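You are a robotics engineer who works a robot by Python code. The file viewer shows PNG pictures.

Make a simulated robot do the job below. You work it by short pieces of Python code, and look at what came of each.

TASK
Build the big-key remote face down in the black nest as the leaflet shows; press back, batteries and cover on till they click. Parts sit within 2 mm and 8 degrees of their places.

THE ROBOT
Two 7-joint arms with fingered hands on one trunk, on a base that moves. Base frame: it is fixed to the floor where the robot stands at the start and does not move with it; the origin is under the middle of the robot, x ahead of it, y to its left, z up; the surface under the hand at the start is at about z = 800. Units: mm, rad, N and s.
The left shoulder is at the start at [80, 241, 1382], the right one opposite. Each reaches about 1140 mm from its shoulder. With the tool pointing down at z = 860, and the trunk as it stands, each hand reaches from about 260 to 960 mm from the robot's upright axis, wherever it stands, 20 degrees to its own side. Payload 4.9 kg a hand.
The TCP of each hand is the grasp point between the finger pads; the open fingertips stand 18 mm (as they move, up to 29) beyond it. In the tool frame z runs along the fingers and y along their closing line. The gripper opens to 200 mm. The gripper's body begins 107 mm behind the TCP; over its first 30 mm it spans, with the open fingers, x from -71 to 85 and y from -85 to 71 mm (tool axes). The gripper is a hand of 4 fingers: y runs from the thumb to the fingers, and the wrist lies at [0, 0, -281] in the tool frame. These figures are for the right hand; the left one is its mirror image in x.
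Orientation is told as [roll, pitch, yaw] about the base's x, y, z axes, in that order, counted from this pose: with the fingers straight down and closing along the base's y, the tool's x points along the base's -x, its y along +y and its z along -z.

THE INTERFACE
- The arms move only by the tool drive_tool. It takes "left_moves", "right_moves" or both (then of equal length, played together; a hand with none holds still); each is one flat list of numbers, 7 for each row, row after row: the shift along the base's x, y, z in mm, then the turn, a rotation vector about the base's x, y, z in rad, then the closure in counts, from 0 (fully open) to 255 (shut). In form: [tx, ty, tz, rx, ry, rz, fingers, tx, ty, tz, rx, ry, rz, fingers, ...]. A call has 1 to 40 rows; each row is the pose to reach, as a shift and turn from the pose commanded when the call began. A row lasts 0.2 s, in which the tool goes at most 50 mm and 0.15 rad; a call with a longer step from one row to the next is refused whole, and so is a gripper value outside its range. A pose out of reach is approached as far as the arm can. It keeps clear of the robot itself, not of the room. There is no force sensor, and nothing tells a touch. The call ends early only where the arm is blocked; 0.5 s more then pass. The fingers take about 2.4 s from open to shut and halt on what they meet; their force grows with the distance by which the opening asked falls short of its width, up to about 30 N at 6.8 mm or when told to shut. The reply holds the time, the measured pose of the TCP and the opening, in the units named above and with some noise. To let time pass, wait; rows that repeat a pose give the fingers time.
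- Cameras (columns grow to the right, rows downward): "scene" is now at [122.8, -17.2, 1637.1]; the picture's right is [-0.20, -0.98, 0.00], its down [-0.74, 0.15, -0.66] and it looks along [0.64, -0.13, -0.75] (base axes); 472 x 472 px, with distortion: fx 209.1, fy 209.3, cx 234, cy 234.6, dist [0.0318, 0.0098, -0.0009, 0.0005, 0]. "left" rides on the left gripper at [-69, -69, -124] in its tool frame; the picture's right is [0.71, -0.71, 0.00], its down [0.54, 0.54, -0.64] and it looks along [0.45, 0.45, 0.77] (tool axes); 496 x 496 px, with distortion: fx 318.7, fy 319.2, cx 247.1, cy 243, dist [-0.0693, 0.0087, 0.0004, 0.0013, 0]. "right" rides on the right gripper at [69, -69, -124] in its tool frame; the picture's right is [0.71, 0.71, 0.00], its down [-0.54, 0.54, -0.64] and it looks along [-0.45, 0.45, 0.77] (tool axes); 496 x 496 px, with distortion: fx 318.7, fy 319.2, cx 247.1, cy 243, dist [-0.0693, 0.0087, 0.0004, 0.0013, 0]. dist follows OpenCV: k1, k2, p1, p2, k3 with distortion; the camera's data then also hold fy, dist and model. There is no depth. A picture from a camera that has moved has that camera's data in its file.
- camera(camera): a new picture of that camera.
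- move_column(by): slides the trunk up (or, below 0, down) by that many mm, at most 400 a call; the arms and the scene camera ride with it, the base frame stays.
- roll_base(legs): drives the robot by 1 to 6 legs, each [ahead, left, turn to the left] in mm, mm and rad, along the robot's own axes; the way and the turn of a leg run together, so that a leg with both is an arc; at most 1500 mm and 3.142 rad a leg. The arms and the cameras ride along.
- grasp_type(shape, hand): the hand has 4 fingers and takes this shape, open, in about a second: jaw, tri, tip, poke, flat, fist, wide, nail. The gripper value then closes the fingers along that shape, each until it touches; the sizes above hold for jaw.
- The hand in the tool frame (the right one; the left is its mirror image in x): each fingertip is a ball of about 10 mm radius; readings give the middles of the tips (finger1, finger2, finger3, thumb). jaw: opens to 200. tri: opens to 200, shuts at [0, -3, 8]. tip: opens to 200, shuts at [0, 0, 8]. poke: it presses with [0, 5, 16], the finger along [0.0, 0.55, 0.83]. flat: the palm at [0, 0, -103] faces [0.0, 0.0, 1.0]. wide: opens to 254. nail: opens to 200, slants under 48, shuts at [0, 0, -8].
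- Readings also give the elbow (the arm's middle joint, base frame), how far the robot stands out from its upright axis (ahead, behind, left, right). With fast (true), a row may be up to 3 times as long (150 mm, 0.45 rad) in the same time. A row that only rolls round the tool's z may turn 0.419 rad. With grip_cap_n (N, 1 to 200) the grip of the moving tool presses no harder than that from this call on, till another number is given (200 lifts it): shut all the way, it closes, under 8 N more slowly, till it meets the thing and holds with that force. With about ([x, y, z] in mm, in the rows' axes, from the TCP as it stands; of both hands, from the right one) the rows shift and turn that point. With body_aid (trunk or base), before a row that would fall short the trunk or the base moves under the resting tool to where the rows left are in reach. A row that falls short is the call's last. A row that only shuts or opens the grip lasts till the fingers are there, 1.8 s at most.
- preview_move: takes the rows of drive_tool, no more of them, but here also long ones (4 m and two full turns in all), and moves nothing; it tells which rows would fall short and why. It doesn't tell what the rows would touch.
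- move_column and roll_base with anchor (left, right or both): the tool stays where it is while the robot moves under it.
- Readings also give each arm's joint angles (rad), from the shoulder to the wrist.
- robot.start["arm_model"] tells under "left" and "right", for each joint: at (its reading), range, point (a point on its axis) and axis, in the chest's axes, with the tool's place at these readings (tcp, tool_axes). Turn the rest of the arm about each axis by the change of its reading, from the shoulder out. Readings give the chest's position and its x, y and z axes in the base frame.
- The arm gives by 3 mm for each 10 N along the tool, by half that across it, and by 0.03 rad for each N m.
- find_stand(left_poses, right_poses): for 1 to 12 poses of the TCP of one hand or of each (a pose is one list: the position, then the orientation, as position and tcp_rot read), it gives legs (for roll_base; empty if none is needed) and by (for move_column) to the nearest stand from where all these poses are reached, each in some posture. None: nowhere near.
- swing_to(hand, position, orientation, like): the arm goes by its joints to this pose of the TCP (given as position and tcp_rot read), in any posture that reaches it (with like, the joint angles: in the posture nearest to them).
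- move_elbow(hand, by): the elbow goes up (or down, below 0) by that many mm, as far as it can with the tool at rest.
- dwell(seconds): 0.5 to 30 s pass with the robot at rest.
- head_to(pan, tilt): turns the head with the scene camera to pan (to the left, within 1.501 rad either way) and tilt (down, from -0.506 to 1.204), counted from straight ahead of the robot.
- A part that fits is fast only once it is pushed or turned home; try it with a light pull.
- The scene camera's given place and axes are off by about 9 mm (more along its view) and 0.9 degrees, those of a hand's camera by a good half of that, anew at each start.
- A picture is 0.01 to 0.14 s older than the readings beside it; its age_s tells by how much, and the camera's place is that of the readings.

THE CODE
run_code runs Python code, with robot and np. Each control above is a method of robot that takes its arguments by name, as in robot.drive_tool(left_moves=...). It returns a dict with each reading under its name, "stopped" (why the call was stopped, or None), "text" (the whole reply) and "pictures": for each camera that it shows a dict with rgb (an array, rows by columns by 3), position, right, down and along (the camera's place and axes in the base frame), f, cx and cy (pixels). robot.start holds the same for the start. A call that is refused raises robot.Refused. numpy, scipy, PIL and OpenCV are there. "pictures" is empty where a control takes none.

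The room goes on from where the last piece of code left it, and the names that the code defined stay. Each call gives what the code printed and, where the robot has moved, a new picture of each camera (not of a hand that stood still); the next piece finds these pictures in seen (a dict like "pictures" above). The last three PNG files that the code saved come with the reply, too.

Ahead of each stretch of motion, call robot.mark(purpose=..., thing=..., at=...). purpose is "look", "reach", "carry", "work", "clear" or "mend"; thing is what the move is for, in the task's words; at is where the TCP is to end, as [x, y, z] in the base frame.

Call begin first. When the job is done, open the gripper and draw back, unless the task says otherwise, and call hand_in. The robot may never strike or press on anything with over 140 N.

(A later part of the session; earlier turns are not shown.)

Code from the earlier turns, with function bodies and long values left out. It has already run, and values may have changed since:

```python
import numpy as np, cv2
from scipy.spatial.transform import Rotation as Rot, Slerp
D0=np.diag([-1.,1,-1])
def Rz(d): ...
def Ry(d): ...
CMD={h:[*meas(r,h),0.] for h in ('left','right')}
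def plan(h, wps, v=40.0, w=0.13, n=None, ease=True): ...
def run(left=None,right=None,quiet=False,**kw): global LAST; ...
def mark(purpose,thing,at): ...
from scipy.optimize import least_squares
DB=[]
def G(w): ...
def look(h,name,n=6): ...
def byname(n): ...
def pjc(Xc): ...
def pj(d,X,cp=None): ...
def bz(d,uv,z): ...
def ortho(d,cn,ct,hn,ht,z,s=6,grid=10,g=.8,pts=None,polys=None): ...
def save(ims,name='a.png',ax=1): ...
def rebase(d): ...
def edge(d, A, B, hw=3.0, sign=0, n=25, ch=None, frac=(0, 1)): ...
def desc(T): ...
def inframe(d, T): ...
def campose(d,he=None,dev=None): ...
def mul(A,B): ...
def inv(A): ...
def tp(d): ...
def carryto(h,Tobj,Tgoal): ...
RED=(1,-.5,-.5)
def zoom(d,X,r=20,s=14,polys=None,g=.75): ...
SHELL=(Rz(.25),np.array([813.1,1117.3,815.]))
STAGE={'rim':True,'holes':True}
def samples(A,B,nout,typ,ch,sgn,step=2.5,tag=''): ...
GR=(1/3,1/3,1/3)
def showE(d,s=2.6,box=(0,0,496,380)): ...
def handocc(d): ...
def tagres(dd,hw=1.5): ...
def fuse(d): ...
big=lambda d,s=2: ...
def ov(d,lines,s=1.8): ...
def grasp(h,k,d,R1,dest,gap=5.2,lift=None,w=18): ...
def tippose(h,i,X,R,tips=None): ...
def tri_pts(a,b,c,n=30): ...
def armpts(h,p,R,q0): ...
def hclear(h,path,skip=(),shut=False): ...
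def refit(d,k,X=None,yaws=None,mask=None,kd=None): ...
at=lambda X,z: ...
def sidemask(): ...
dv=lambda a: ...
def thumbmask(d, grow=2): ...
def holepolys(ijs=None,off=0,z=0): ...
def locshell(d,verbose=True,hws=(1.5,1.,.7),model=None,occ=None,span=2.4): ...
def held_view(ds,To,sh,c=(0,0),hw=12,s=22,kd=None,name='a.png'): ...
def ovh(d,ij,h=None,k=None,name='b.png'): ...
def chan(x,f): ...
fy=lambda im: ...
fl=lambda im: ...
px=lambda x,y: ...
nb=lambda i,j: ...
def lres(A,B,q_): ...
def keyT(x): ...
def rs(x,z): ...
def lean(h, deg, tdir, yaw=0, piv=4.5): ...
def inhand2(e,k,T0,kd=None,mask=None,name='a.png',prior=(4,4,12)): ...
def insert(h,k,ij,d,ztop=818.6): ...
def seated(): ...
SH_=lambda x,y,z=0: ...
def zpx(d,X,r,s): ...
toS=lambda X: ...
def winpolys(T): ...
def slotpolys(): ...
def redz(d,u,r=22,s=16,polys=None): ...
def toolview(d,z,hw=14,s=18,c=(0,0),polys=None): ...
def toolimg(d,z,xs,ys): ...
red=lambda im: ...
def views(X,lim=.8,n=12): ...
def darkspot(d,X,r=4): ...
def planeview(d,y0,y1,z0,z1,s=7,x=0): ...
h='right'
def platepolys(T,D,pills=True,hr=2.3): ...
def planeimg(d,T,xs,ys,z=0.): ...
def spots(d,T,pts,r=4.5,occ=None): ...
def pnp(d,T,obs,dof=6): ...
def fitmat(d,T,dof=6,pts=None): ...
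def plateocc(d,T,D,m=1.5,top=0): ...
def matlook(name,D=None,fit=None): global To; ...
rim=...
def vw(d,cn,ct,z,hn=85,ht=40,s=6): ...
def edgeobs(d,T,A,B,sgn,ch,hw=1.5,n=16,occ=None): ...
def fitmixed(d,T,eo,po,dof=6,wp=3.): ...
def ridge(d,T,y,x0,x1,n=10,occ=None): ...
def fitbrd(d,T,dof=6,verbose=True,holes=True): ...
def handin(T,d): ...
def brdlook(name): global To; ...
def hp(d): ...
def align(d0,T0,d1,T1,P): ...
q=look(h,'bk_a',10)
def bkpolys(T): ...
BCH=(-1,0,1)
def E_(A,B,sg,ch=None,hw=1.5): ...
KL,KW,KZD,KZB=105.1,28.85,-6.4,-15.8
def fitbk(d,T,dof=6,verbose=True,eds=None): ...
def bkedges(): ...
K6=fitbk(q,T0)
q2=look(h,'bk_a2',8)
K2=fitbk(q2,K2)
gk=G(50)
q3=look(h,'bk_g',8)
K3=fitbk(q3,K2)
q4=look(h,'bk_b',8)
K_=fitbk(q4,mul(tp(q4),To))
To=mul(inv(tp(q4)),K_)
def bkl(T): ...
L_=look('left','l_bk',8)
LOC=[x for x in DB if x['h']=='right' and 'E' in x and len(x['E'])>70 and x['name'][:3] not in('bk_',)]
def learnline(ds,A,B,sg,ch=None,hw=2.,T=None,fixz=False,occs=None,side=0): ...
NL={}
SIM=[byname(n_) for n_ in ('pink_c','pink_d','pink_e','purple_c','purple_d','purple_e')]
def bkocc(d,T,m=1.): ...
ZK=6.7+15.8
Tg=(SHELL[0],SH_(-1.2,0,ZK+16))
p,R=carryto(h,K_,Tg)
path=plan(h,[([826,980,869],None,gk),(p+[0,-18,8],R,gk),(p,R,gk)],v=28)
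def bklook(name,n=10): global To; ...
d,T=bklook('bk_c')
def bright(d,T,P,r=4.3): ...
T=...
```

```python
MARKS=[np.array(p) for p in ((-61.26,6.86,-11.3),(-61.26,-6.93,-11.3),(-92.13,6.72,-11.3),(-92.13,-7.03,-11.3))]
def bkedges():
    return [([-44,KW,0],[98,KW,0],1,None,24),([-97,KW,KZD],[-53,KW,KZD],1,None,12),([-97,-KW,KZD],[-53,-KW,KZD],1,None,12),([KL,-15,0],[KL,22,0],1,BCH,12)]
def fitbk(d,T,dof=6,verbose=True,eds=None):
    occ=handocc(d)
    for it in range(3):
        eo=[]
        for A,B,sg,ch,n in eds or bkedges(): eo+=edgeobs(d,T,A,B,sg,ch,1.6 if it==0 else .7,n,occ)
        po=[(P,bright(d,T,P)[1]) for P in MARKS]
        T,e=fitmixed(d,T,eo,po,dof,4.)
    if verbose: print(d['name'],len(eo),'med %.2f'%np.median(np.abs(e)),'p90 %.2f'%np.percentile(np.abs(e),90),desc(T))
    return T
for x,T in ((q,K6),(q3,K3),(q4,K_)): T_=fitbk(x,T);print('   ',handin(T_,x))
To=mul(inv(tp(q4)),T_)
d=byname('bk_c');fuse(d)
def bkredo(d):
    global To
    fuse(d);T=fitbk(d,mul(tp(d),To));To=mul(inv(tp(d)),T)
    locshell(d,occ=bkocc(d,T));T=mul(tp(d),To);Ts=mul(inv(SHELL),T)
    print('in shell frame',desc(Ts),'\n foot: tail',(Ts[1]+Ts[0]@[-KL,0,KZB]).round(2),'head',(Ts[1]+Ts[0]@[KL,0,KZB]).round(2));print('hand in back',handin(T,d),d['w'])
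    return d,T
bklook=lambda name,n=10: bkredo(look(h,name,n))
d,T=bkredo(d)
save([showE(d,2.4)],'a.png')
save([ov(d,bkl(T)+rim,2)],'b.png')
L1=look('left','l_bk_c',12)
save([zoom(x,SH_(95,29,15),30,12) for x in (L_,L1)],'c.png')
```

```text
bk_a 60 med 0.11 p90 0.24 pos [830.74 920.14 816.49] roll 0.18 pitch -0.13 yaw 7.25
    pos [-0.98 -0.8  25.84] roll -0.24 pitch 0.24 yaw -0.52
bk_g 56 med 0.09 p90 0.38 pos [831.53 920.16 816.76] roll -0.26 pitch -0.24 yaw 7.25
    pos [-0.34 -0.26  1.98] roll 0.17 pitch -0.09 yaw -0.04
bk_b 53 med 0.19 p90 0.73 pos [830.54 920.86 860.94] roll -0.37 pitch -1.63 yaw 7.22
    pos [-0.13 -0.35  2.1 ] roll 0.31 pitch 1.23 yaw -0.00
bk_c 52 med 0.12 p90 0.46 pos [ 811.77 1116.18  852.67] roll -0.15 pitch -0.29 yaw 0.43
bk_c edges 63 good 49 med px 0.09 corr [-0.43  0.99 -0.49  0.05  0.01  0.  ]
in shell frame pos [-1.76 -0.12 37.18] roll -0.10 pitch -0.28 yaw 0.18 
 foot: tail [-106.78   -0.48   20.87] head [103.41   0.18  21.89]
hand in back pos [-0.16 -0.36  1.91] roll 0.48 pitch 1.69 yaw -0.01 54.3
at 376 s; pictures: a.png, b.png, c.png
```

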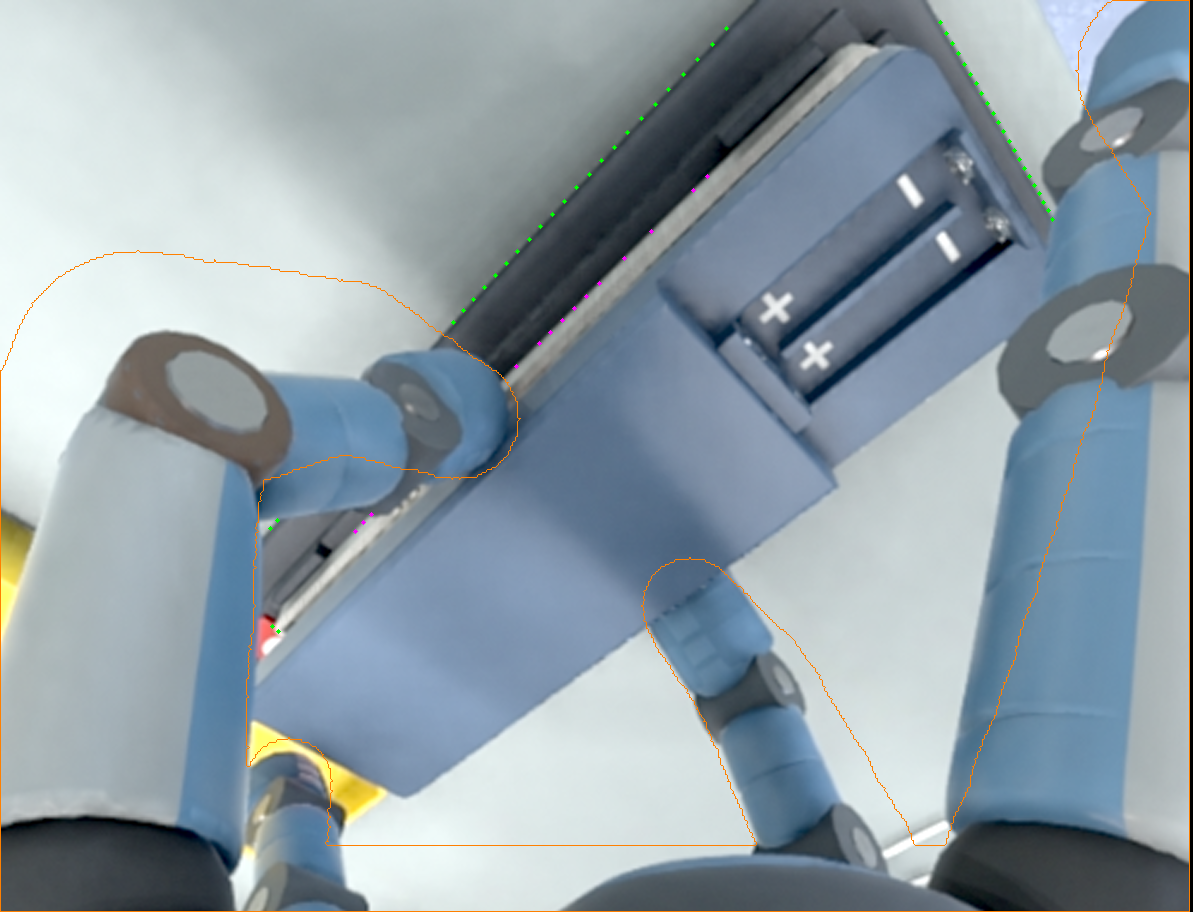

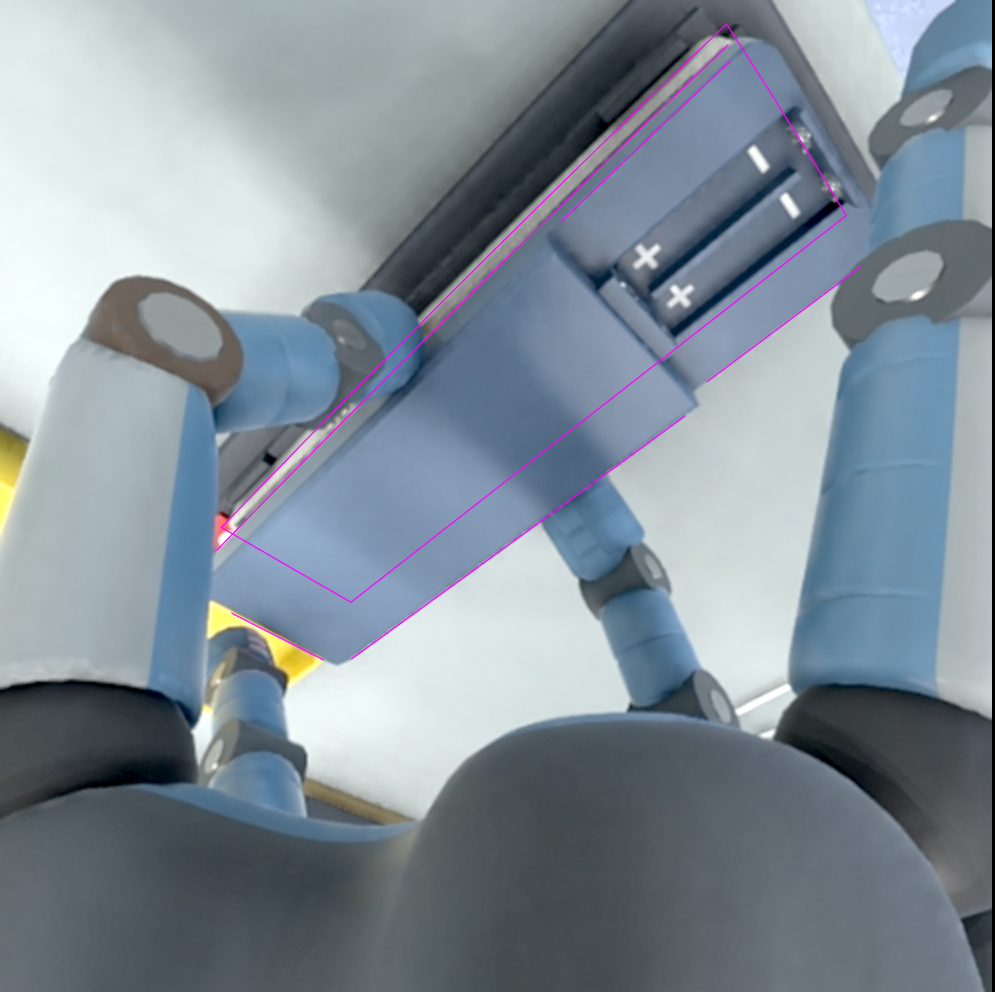

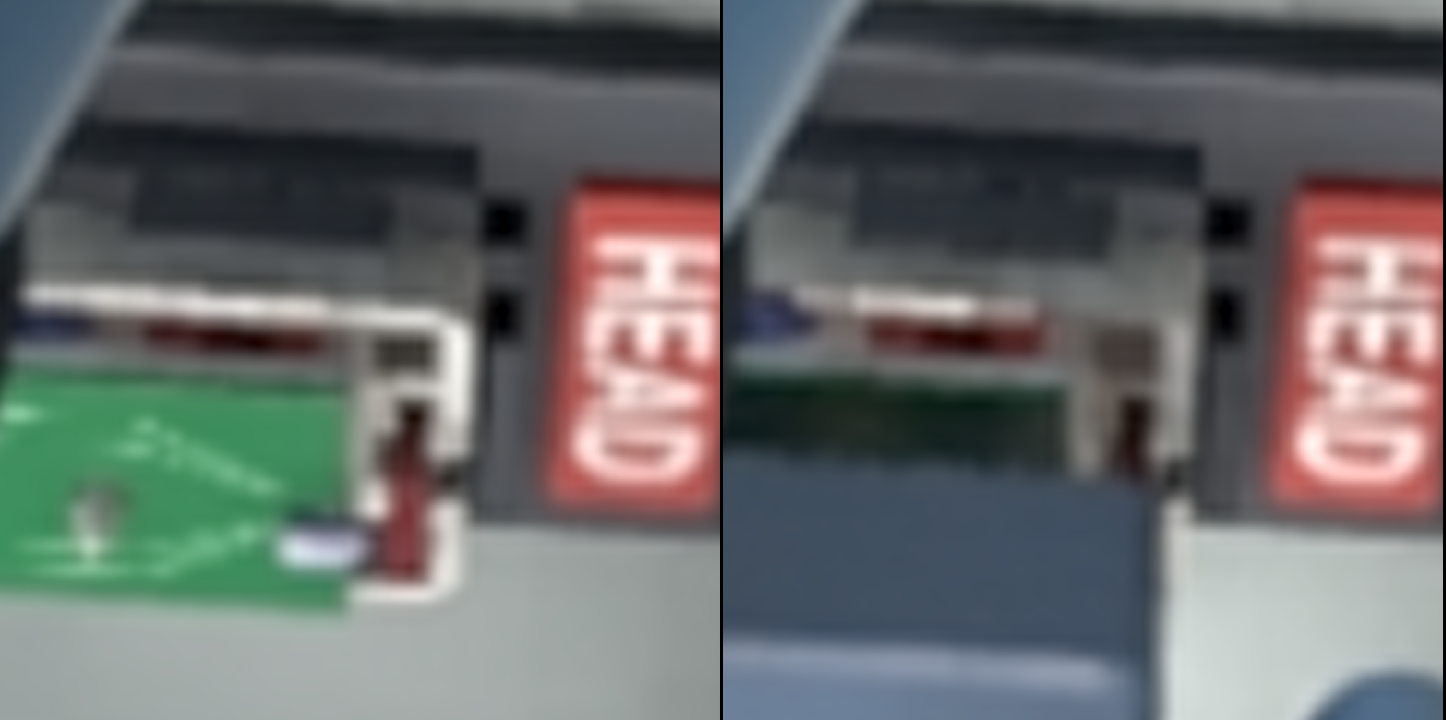

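```python
fuse(L_);fuse(L1)
for x in (L_,L1): print(campose(inframe(x,SHELL))[0])
# same camera pose for both (the left arm stood still): average
dev=dict(L_);c0,R0_=campose(L_);c1,R1_=campose(L1);cm=(c0+c1)/2;Rm=Rot.from_matrix([R0_,R1_]).mean().as_matrix()
La=dict(L_,fixed=(cm,Rm));Lb=dict(L1,fixed=(cm,Rm))
def rowedge(d,v0,v1,u0,u1,sg,ch=None,lin=True):
    I=np.asarray(d['rgb'],float);I=(I/255)**2.2*255 if lin else I;I=I.mean(2) if ch is None else I@np.array(ch,float);out=[]
    for v in range(v0,v1):
        gr=sg*np.diff(I[v,u0:u1]);i=gr.argmax();w=np.maximum(gr[max(i-2,0):i+3],0);out.append((u0+.5+(np.arange(max(i-2,0),i+3)[:len(w)]@w)/w.sum(),v))
    return np.array(out)
u=pj(La,SH_(95,29,15));print(u)
x0,y0=int(u[0])-30,int(u[1])-30
Ea=rowedge(La,y0+28,y0+38,x0+37,x0+44,-1);print('shell head edge',bz(inframe(La,SHELL),Ea,6.7)[:,:2].round(2).T)
Eb=rowedge(Lb,y0+46,y0+53,x0+33,x0+41,1);Eb2=rowedge(Lb,y0+54,y0+64,x0+33,x0+41,1)
print('back head wall',bz(inframe(Lb,SHELL),Eb,30.)[:,:2].round(2).T,bz(inframe(Lb,SHELL),Eb2,37.5)[:,:2].round(2).T)
Ec=rowedge(La,y0+18,y0+40,x0+43,x0+51,1,RED,False);Ed=rowedge(Lb,y0+18,y0+40,x0+43,x0+51,1,RED,False);print('label',bz(inframe(La,SHELL),Ec,-5.5)[:,0].mean(),bz(inframe(Lb,SHELL),Ed,-5.5)[:,0].mean())
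save([ov(Lb,bkl(T)+rim+[np.array([[KL,KW,0],[KL,KW,KZB]])@T[0].T+T[1],np.array([[-KL,KW,KZB],[KL,KW,KZB]])@T[0].T+T[1]],5)[1500:2200,0:1500]],'a.png')
```

```text
[110.44 359.95 186.37]
[110.42 360.06 186.37]
[209.79 374.93]
shell head edge [[104.26 104.31 104.35 104.29 104.42 104.47 104.35 104.24 104.2  103.34]
 [ 20.95  18.68  16.39  14.06  11.74   9.39   6.99   4.58   2.15  -0.41]]
back head wall [[103.71 103.82 103.9  103.83 103.76 103.73 103.76]
 [ 26.19  23.87  21.52  19.13  16.72  14.29  11.84]] [[104.11 104.19 104.27 104.32 104.35 104.29 104.3  104.32 104.25 104.19]
 [ 23.81  21.41  19.    16.55  14.08  11.57   9.04   6.49   3.9    1.28]]
label 112.17561559768757 112.17061394038443
at 376 s; pictures: a.png
```

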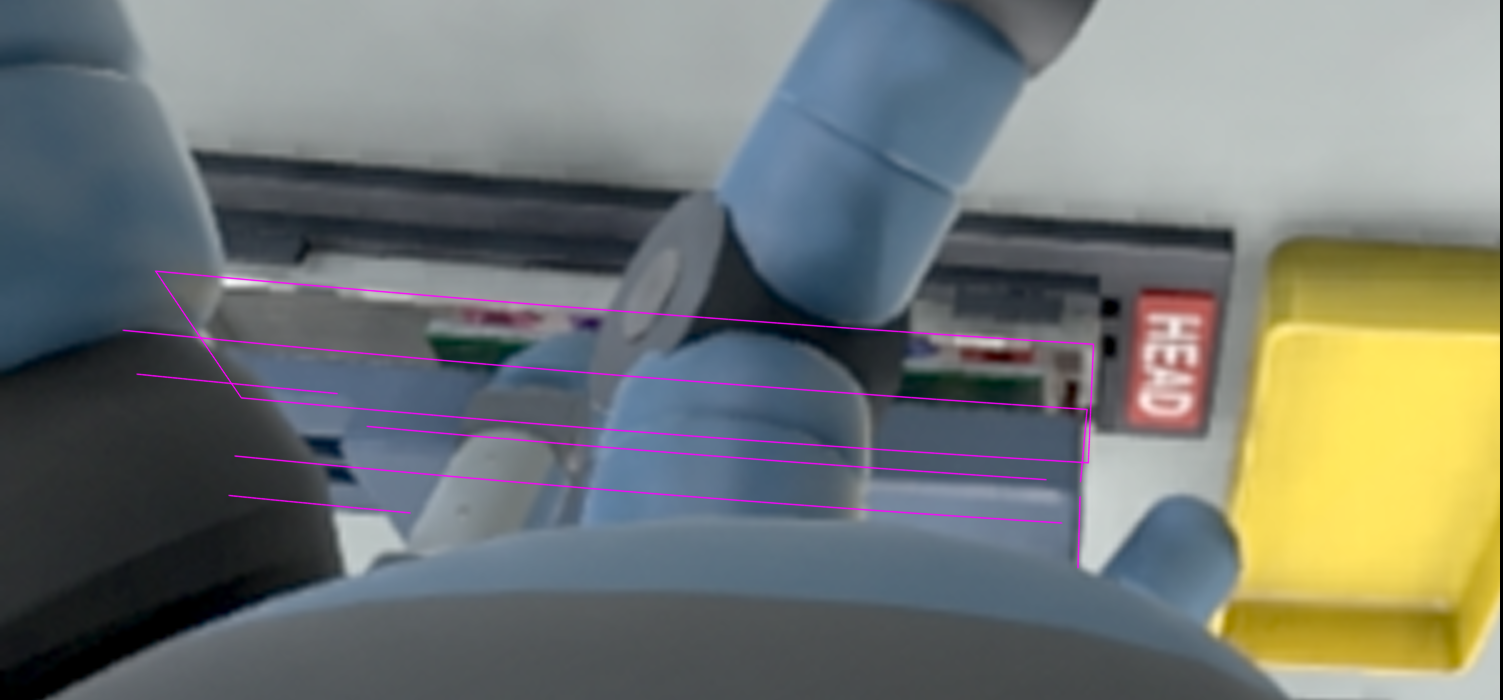

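```python
p0,R0=CMD[h][0].copy(),CMD[h][1];R=Rz(-.15)@Ry(.35)@R0
run(right=[(p0+[.45*s_,.2*s_,-6.3*s_],R,gk) for s_ in (.3,.7,1,1)],grip_cap_n=5)
d,T=bklook('bk_d')
L2=look('left','l_bk_d',10);Lb=dict(L2,fixed=(cm,Rm))
Eb=rowedge(Lb,y0+42,y0+48,x0+33,x0+41,1);Eb2=rowedge(Lb,y0+50,y0+60,x0+33,x0+41,1)
print('back head wall',bz(inframe(Lb,SHELL),Eb,23.)[:,0].round(2).T,bz(inframe(Lb,SHELL),Eb2,31)[:,0].round(2).T)
save([ortho(inframe(d,SHELL),-10,-25,115,25,6.7,5,10,g=.6),zoom(Lb,SH_(95,29,15),30,12)],'a.png')
```

```text
right pos [ 811.75 1115.53  850.  ] err [-0.37 -1.49  0.49] rerr [-0.22  0.22 -0.16] yaw -0.0 w 54.3 q [ 0.27  1.03 -1.7   1.84  1.04 -1.59  0.03] elb [ 799.  698. 1143.]
t 377.3 stopped None {"right joints allow a turn about the tool's z of": [3.316, -3.142]}
bk_d 51 med 0.14 p90 0.36 pos [ 812.17 1116.13  847.46] roll -0.24 pitch 0.02 yaw 0.03
bk_d edges 51 good 43 med px 0.06 corr [ 0.58  0.81 -0.34  0.02 -0.01  0.02]
in shell frame pos [-0.35 -0.35 32.13] roll -0.21 pitch 0.00 yaw -0.20 
 foot: tail [-105.45   -0.05   16.33] head [104.75  -0.77  16.32]
hand in back pos [-0.13 -0.31  1.95] roll 0.26 pitch 1.75 yaw 0.02 54.3
back head wall [104.34 104.68 104.74 104.76 104.77 104.83] [105.19 105.2  105.24 105.25 105.14 105.1  105.11 105.09 105.1  105.05]
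at 377 s; pictures: scene, right, a.png
```

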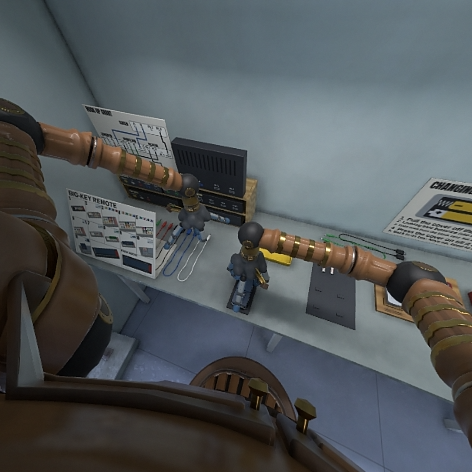

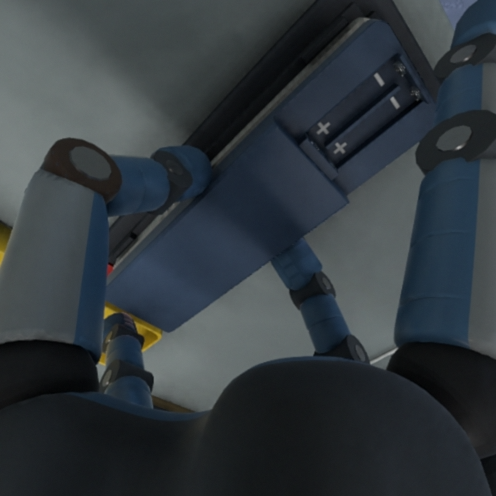

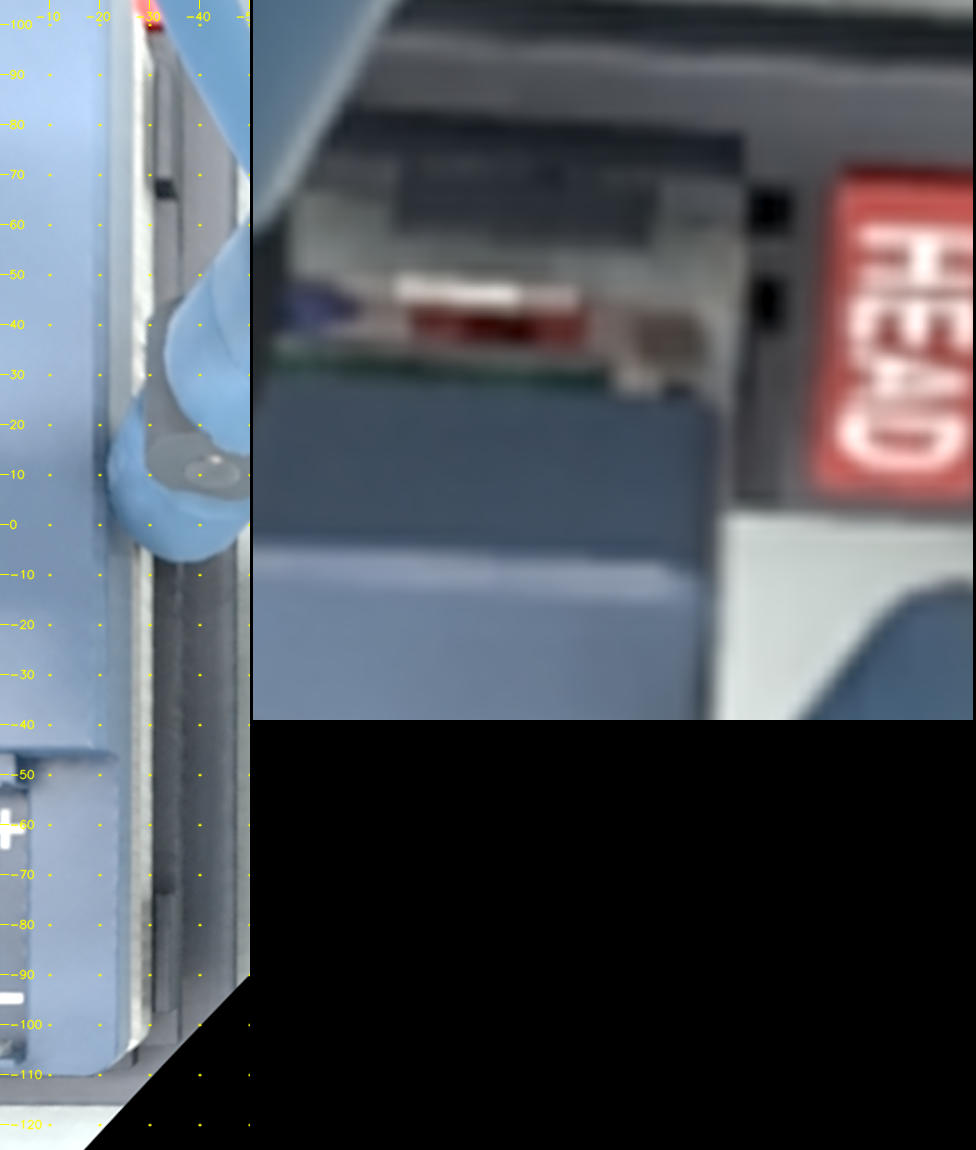

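```python
def sidegap(d,zb):
    di=inframe(d,SHELL)
    for xa,xb in ((-98,-80),(-70,-45),(-40,-12),(48,62),(70,92)):
        s_=edge(di,[xa,-29.1,-1.7],[xb,-29.1,-1.7],2,1,10)[:,1];b_=edge(di,[xa,-28.85,zb],[xb,-28.85,zb],2,-1,10,(1,0,0))[:,1]
        print((xa,xb),'shell %.2f back %.2f'%(np.median(s_),np.median(b_)))
sidegap(d,16.3);sidegap(byname('bk_c'),21.4)
for n_ in ('pink_e','brd_f','mat_f'):
    di=inframe(byname(n_),SHELL);print(n_,campose(di)[0],[np.median(edge(di,[xa,-29.1,-1.7],[xb,-29.1,-1.7],2,1,10)[:,1]).round(2) for xa,xb in ((-98,-80),(-70,-45),(-40,-12),(48,62),(80,92))])
```

```text
(-98, -80) shell -28.12 back -28.81
(-70, -45) shell -28.20 back -28.93
(-40, -12) shell -28.29 back -29.87
(48, 62) shell -28.37 back -29.30
(70, 92) shell -27.57 back -29.43
(-98, -80) shell -28.37 back -30.11
(-70, -45) shell -28.45 back -29.99
(-40, -12) shell -28.49 back -29.90
(48, 62) shell -28.60 back -30.33
(70, 92) shell -26.81 back -30.19
pink_e [-89.43 -64.11 160.9 ] [np.float64(-27.23), np.float64(-27.22), np.float64(-27.25), np.float64(-27.3), np.float64(-27.42)]
brd_f [-39.13 -69.3  171.14] [np.float64(-29.1), np.float64(-27.06), np.float64(-29.07), np.float64(-29.11), np.float64(-27.21)]
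mat_f [-34.21 -71.95 169.09] [np.float64(-29.1), np.float64(-26.84), np.float64(-26.92), np.float64(-28.44), np.float64(-27.31)]
at 377 s; pictures: none, as the robot has not moved
```

```python
import io
def plot(curves,xs,W=700,H=380,ymax=None):
    im=np.full((H,W,3),255,np.uint8);ymax=ymax or max(c_.max() for c_ in curves)*1.05;col=[(255,0,0),(0,150,0),(0,0,255),(200,0,200),(0,170,170),(150,100,0),(0,0,0)]
    fx=lambda x:(x-xs[0])/(xs[-1]-xs[0])*(W-1)
    for x in np.arange(np.ceil(xs[0]),xs[-1]+.01,1): cv2.line(im,(int(fx(x)),0),(int(fx(x)),H),(220,220,220),1);cv2.putText(im,'%d'%x,(int(fx(x))-12,H-4),0,.35,(0,0,0),1,16)
    for c_,k_ in zip(curves,col): cv2.polylines(im,[np.c_[fx(xs),H-15-c_/ymax*(H-20)].astype(np.int32)],False,k_,1,16)
    return im
ys=np.arange(-34,-20,.1);RG=((-98,-80),(-70,-45),(-40,-12),(48,62),(72,92))
prof=lambda x,z=6.7:[planeimg(x,SHELL,np.linspace(a_,b_,25)[None,:],ys[:,None],z)[0][...,0].mean(1) for a_,b_ in RG]
save([plot(prof(d),ys),plot(prof(byname('bk_c')),ys)],'a.png')
save([plot(prof(byname('pink_e')),ys),plot(prof(byname('brd_f')),ys)],'b.png')
print(campose(inframe(d,SHELL))[0],campose(inframe(byname('bk_c'),SHELL))[0])
```

```text
[-69.49 -70.98 170.28] [-71.33 -71.98 174.48]
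at 377 s; pictures: a.png, b.png
```

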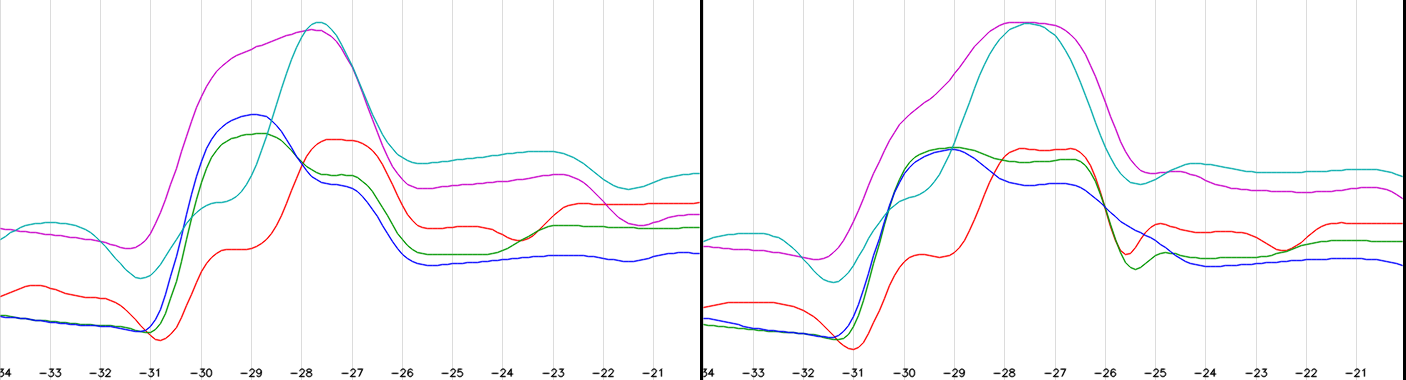

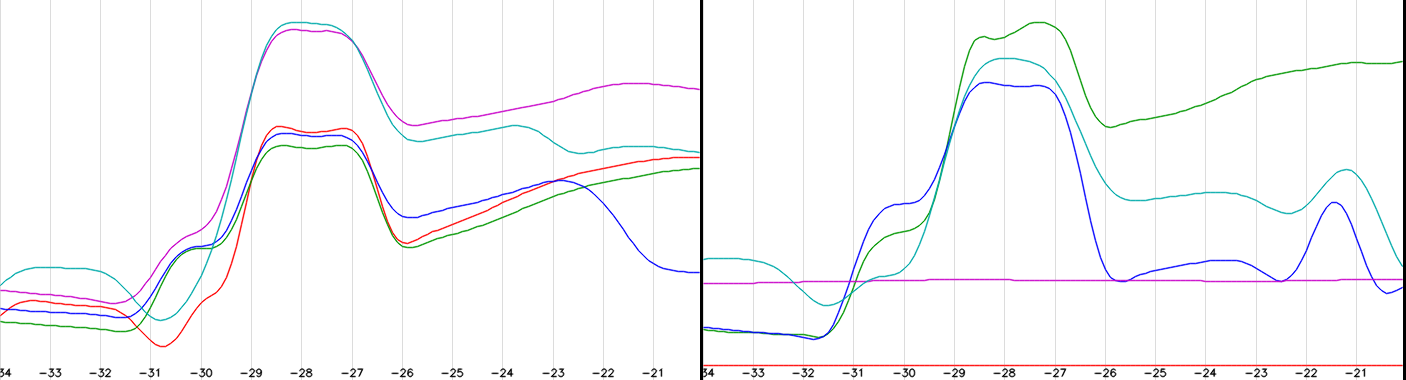

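```python
sh=np.array([-.95,-.72,0])
NL2={k_:(v[0]+sh,v[1]+sh) if k_ in('tail','nbot','table') else v for k_,v in NL.items()}
STAGE['extra']=samples(*NL2['tail'],(-1,0),'flat',GR,-1,2.5,'ptail')+samples(*NL2['nbot'],(0,-1),'flat',GR,-1,4,'pnbot')+samples(*NL['ftop'],(0,1),'top',GR,-1,5,'pftop')
d,T=bkredo(byname('bk_d'))
p0,R0=CMD[h][0].copy(),CMD[h][1];R=Rz(.1)@R0
run(right=[(p0+[-.25*min(1,s_*2),.85*min(1,s_*2),-6*s_],R,gk) for s_ in (.2,.5,.8,1,1)],grip_cap_n=5)
d,T=bklook('bk_e')
def leftx(name,zw,zt,va,vb):
    L2=look('left',name,10);Lb=dict(L2,fixed=(cm,Rm))
    Eb2=rowedge(Lb,y0+va,y0+vb,x0+33,x0+42,1);print('back head (shell head is 104.3)',bz(inframe(Lb,SHELL),Eb2,zt)[:,0].round(2).T);return Lb
Lb=leftx('l_bk_e',17,25,45,56)
save([plot(prof(d),ys),zoom(Lb,SH_(95,29,15),30,12)],'a.png')
```

```text
bk_d 51 med 0.13 p90 0.36 pos [ 812.17 1116.13  847.46] roll -0.23 pitch 0.01 yaw 0.03
bk_d edges 63 good 62 med px 0.07 corr [-0.44  0.13 -0.66  0.04 -0.01  0.05]
in shell frame pos [-1.38 -1.04 31.8 ] roll -0.19 pitch 0.00 yaw -0.17 
 foot: tail [-106.48   -0.79   16.01] head [103.72  -1.39  15.99]
hand in back pos [-0.13 -0.3   1.95] roll 0.25 pitch 1.75 yaw 0.02 54.3
right pos [ 813.03 1116.34  843.6 ] err [ 1.16 -1.53  0.09] rerr [-0.22  0.22 -0.26] yaw -0.0 w 54.3 q [ 0.27  1.02 -1.71  1.83  1.04 -1.59  0.03] elb [ 794.  700. 1143.]
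t 378.4 stopped None {"right joints allow a turn about the tool's z of": [3.316, -3.142]}
bk_e 52 med 0.12 p90 0.38 pos [ 813.14 1116.82  840.87] roll -0.22 pitch 0.09 yaw 0.10
bk_e edges 59 good 58 med px 0.13 corr [-0.9  -0.5   1.57 -0.06  0.04 -0.  ]
in shell frame pos [-0.87 -0.98 27.45] roll -0.28 pitch 0.13 yaw -0.15 
 foot: tail [-106.     -0.77   11.88] head [104.2   -1.34  11.42]
hand in back pos [-0.14 -0.29  1.94] roll 0.20 pitch 1.68 yaw 0.01 54.3
back head (shell head is 104.3) [105.   105.03 105.03 105.04 105.07 104.99 104.93 104.92 104.92 104.87 104.79]
at 384 s; pictures: scene, right, a.png
```

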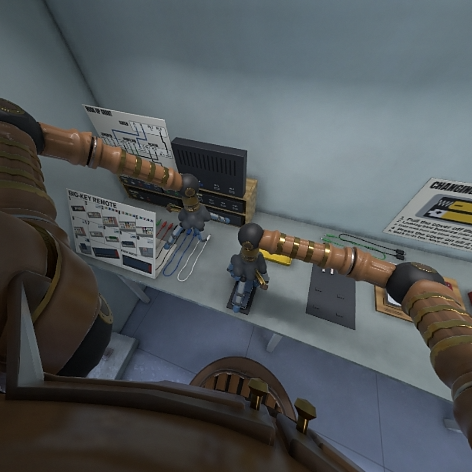

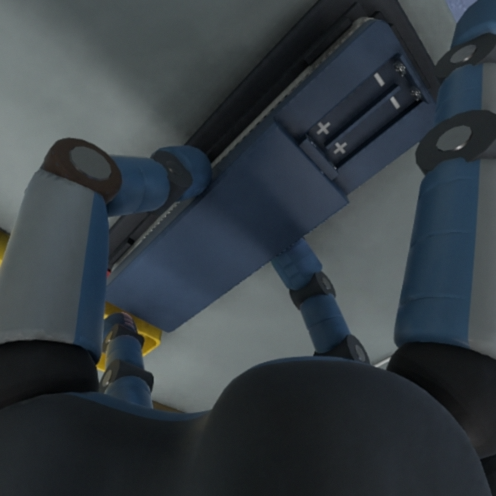

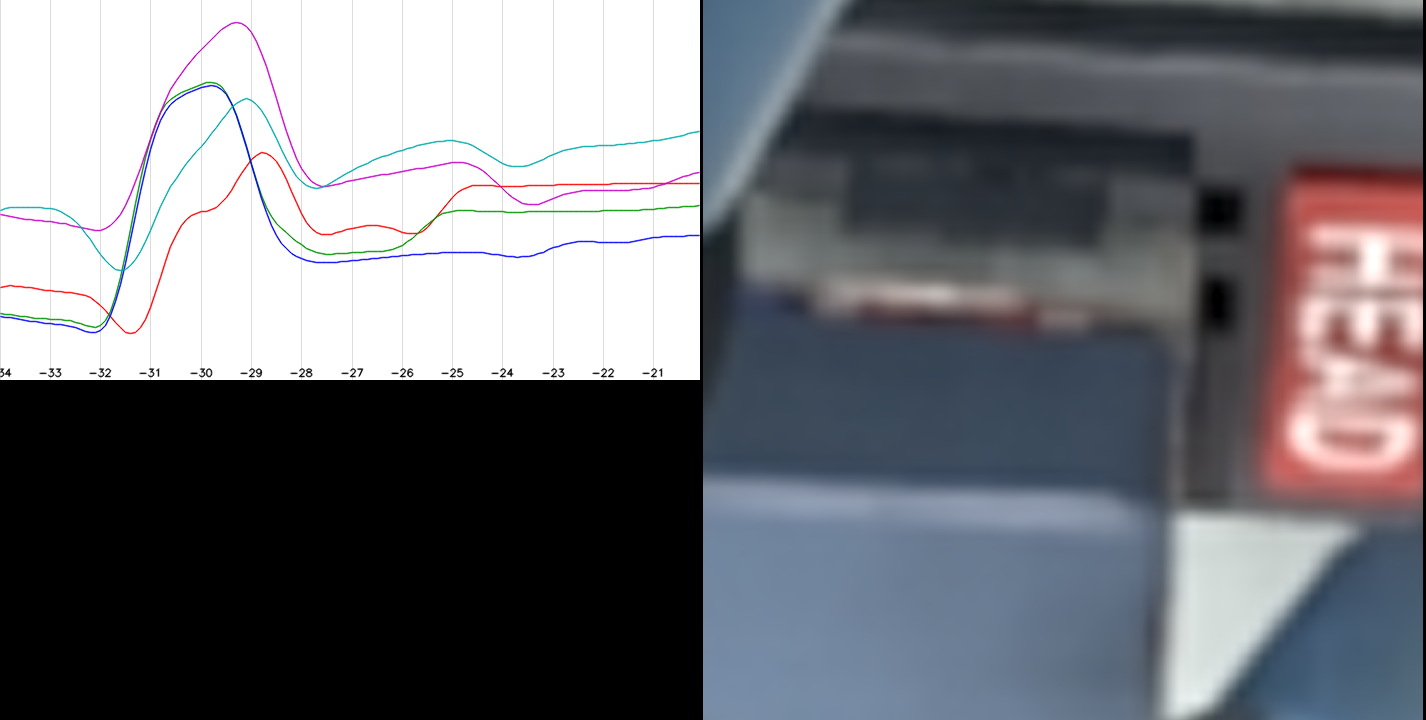

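```python
p0,R0=CMD[h][0].copy(),CMD[h][1];R=Rz(.08)@R0
run(right=[(p0+[-.45*min(1,s_*3),.45*min(1,s_*3),-4.2*s_],R,gk) for s_ in (.15,.4,.7,1,1)],grip_cap_n=5)
d,T=bklook('bk_f',6)
Lb=leftx('l_bk_f',17,22.5,43,54)
save([plot(prof(d),ys),zoom(Lb,SH_(95,29,15),30,12)],'a.png')
save([big(Lb,5)[1500:2200,0:1500]],'b.png')
```

```text
right pos [ 812.37 1116.96  841.2 ] err [ 0.96 -1.36  1.89] rerr [-0.22  0.22 -0.34] yaw -0.0 w 54.6 q [ 0.27  1.02 -1.71  1.83  1.03 -1.58  0.03] elb [ 793.  702. 1140.]
t 387.5 stopped None {"right joints allow a turn about the tool's z of": [3.316, -3.142]}
bk_f 51 med 0.11 p90 0.36 pos [ 811.81 1116.96  838.95] roll 0.04 pitch -0.17 yaw 0.11
bk_f edges 64 good 61 med px 0.11 corr [-0.25 -0.06  1.28 -0.05  0.03 -0.02]
in shell frame pos [-1.55 -0.39 25.23] roll -0.01 pitch -0.14 yaw -0.15 
 foot: tail [-106.61   -0.12    9.17] head [103.59  -0.68   9.69]
hand in back pos [-0.12 -0.08  1.37] roll -0.02 pitch 1.97 yaw -0.03 54.6
back head (shell head is 104.3) [104.65 104.46 104.38 104.45 104.55 104.47 104.43 104.34 104.31 104.3  104.24]
at 391 s; pictures: scene, a.png, b.png
```

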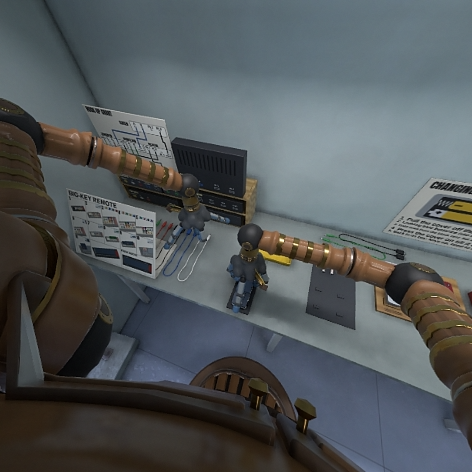

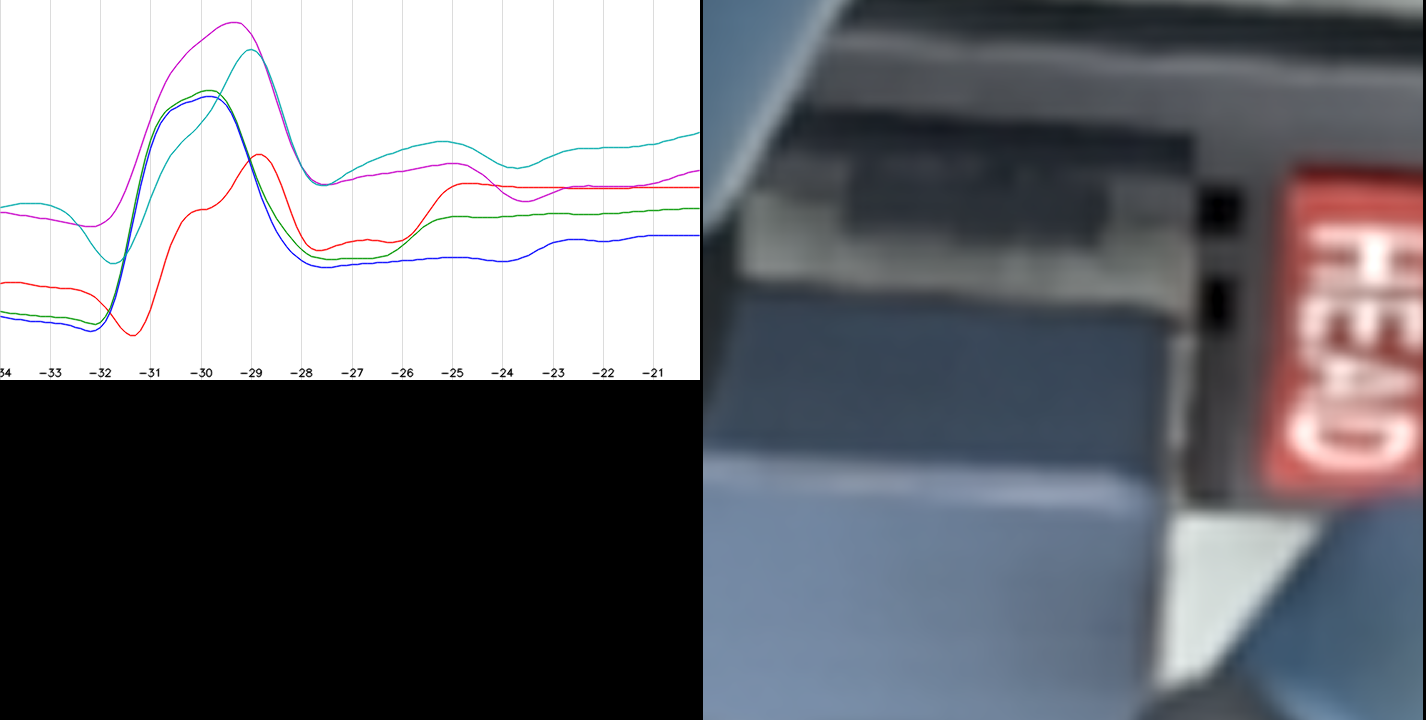

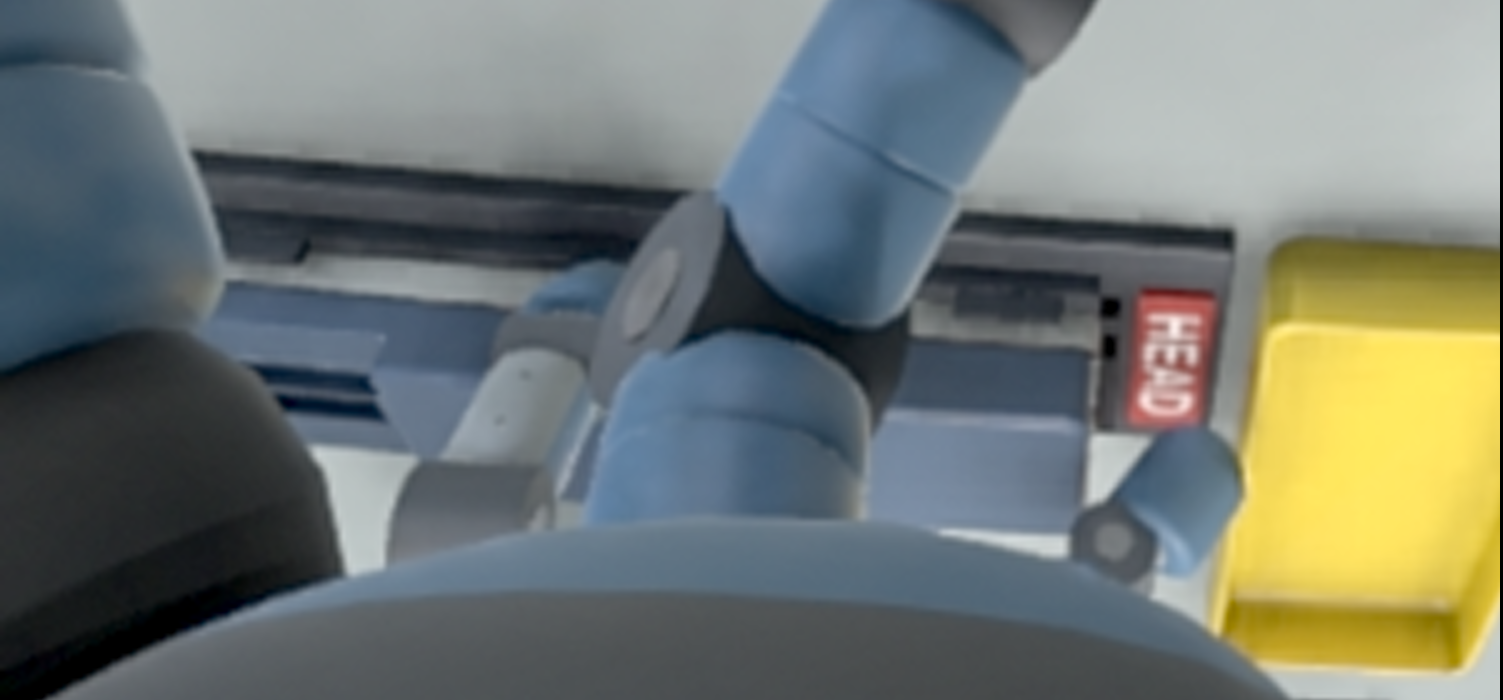

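```python
p0,R0=CMD[h][0].copy(),CMD[h][1];TK=T
Rp=Rz(.25)@D0
mark('clear','back',p0+[0,0,26])
run(right=[(p0+[0,0,1],R0,G(64)),(p0+[0,0,1.5],R0,G(66)),(p0+[0,0,6],R0,G(66)),(p0+[0,0,16],Rp,G(66)),(p0+[0,0,25],Rp,G(62)),(p0+[0,0,27],Rp,G(45)),(p0+[0,0,27],Rp,G(28)),(p0+[0,0,26],Rp,G(16))],grip_cap_n=20)
def bkstate(name,n=8):
    d=look(h,name,n);fuse(d);T0=(SHELL[0],SH_(-1.5,0,24));T=fitbk(d,T0,4,False);T=fitbk(d,T,6,False);To_=mul(inv(tp(d)),T)
    locshell(d,occ=bkocc(d,T));T=mul(tp(d),To_);Ts=mul(inv(SHELL),T);print('back in shell frame',desc(Ts),'TCP in back',handin(T,d),d['w']);return d,T
d,T=bkstate('bk_h');print(d['tips'])
Lh=dict(look('left','l_bk_h',10),fixed=(cm,Rm))
save([big(Lh,5)[1500:2200,0:1500]],'b.png')
```

```text
right pos [ 811.71 1117.45  866.2 ] err [ 0.29 -0.87  0.89] rerr [ 0.11  0.23 -0.17] yaw 0.1 w 18.0 q [ 0.27  1.04 -1.69  1.88  1.03 -1.62  0.06] elb [ 800.  700. 1150.]
t 395.1 stopped None {"right joints allow a turn about the tool's z of": [3.316, -3.142]}
bk_h edges 62 good 62 med px 0.07 corr [-0.43 -0.17  1.04 -0.05  0.03 -0.04]
back in shell frame pos [-1.57 -0.18 24.93] roll 0.14 pitch -0.22 yaw -0.17 TCP in back pos [-0.53 -0.27 26.12] roll -0.08 pitch 0.49 yaw 0.03 18.0
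[[ 145.9   -0.3  -13.4]
 [   0.8   18.8    8.3]
 [-143.9   -0.4  -11.3]
 [  -0.1  -18.     8. ]]
at 395 s; pictures: scene, right, b.png
```

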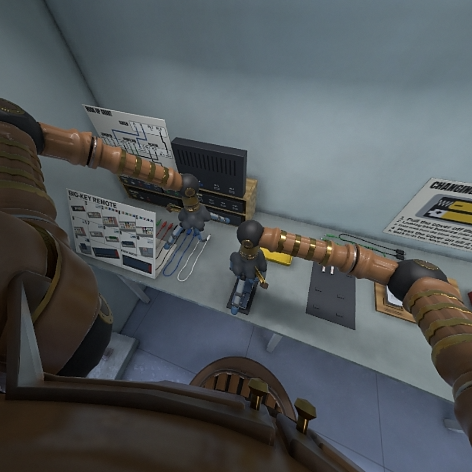

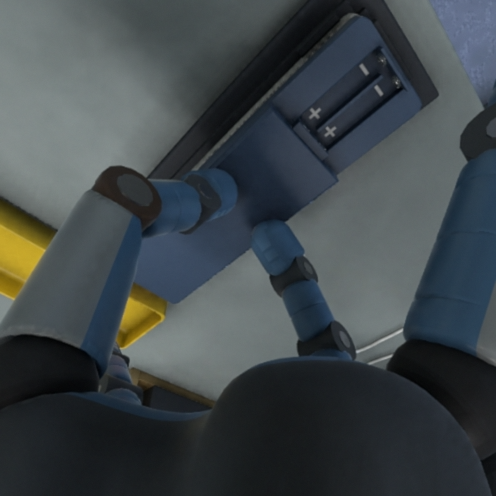

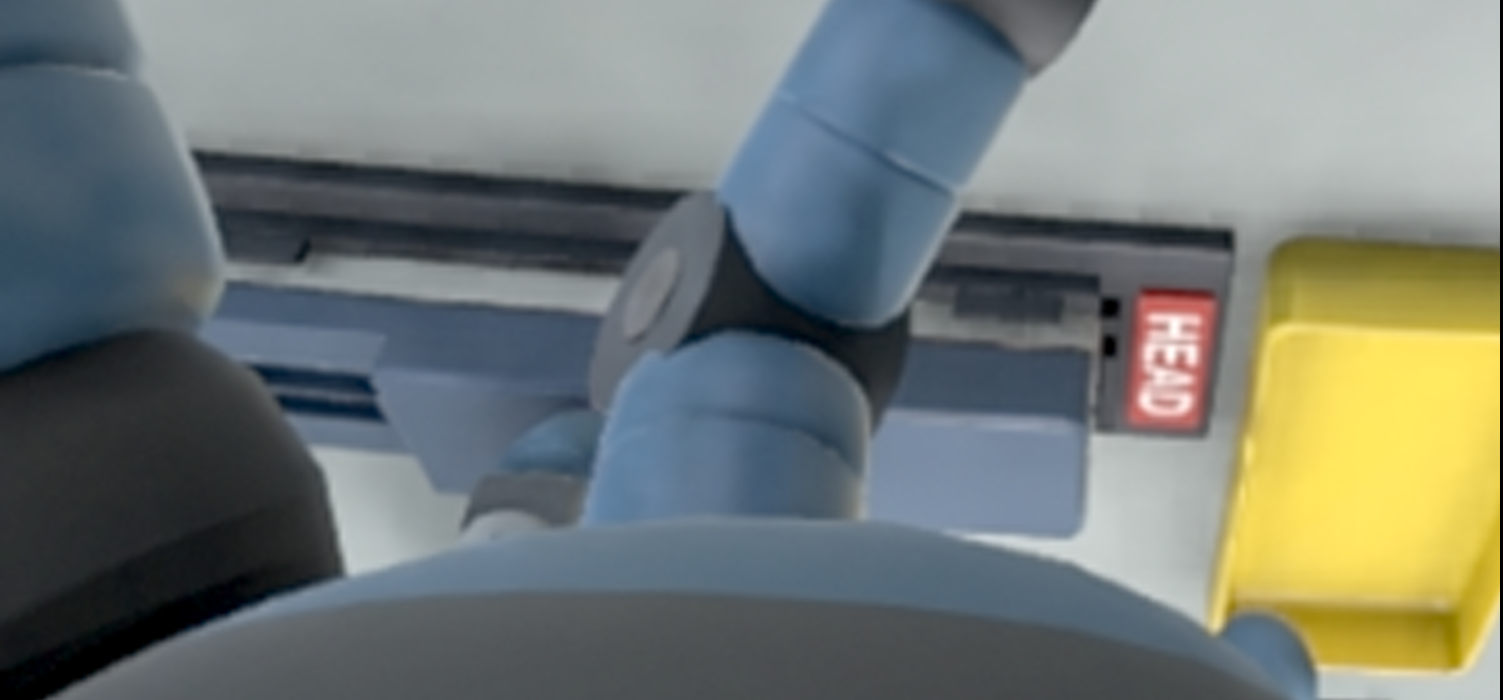

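```python
def coledge(d,us,vc,sg,r=4):
    I=np.asarray(d['rgb'],float).mean(2);out=[]
    for u in us:
        v0=int(round(vc(u)));gr=sg*np.diff(I[v0-r:v0+r+1,u]);i=int(np.clip(gr.argmax(),1,len(gr)-2));w=np.maximum(gr[i-1:i+2],0);out.append(v0-r+.5+(np.arange(i-1,i+2)@w)/max(w.sum(),1e-6)-vc(u))
    return np.median(out)
def heights(d):
    # apparent heights of the back's edges in the left camera, mm
    out=[]
    for xs_,y_,z_,sg in (((72,97),KW,25,1),((75,97),-KW,25,1),((-72,-52),KW,18.5,1),((-72,-20),29,7,-1),((70,97),29,7,-1)):
        A=pj(d,SH_(xs_[0],y_,z_));B=pj(d,SH_(xs_[1],y_,z_));vc=lambda u:A[1]+(B[1]-A[1])*(u-A[0])/(B[0]-A[0])
        s_=pj(d,SH_(np.mean(xs_),y_,z_+1))[1]-pj(d,SH_(np.mean(xs_),y_,z_))[1]
        out.append(z_+coledge(d,range(int(A[0]),int(B[0])),vc,sg)/s_)
    return np.array(out).round(2)
print('before',heights(Lh))
p0=CMD[h][0].copy();gp=CMD[h][2];ZC=p0[2]-7.9
mark('work','back',[p0[0],p0[1],ZC-3])
run(right=[(np.r_[p0[:2],z],Rp,gp) for z in (p0[2]-3,ZC+1,ZC-2,ZC-5,ZC-8,ZC-11,ZC-11,ZC-11)],grip_cap_n=30)
Li=dict(look('left','l_bk_i',8),fixed=(cm,Rm));print('pressed',heights(Li))
d,T=bkstate('bk_i',6);print(d['tips'])
save([big(Li,5)[1500:2200,0:1500]],'b.png')
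```

```text
before [24.3  25.5  16.33  7.4   7.6 ]
right pos [ 812.08 1118.41  856.6 ] err [ 0.66  0.09 10.19] rerr [ 0.11  0.11 -0.17] yaw 0.1 w 16.4 q [ 0.26  1.04 -1.71  1.86  1.03 -1.6   0.06] elb [ 798.  700. 1148.]
t 397.2 stopped None {"right joints allow a turn about the tool's z of": [3.316, -3.142]}
pressed [23.21 24.35 15.41  7.45  7.8 ]
bk_i edges 48 good 48 med px 0.03 corr [-0.64  0.    0.16  0.    0.02 -0.01]
back in shell frame pos [-1.81 -0.46 21.83] roll 0.57 pitch -0.03 yaw -0.17 TCP in back pos [ 0.11  2.49 20.78] roll -0.32 pitch 0.20 yaw -0.03 16.4
[[ 145.9   -0.3  -13.4]
 [   0.2   13.2    4.8]
 [-146.3    0.6  -12.1]
 [   0.1  -13.2    5.4]]
at 399 s; pictures: scene, right, b.png
```

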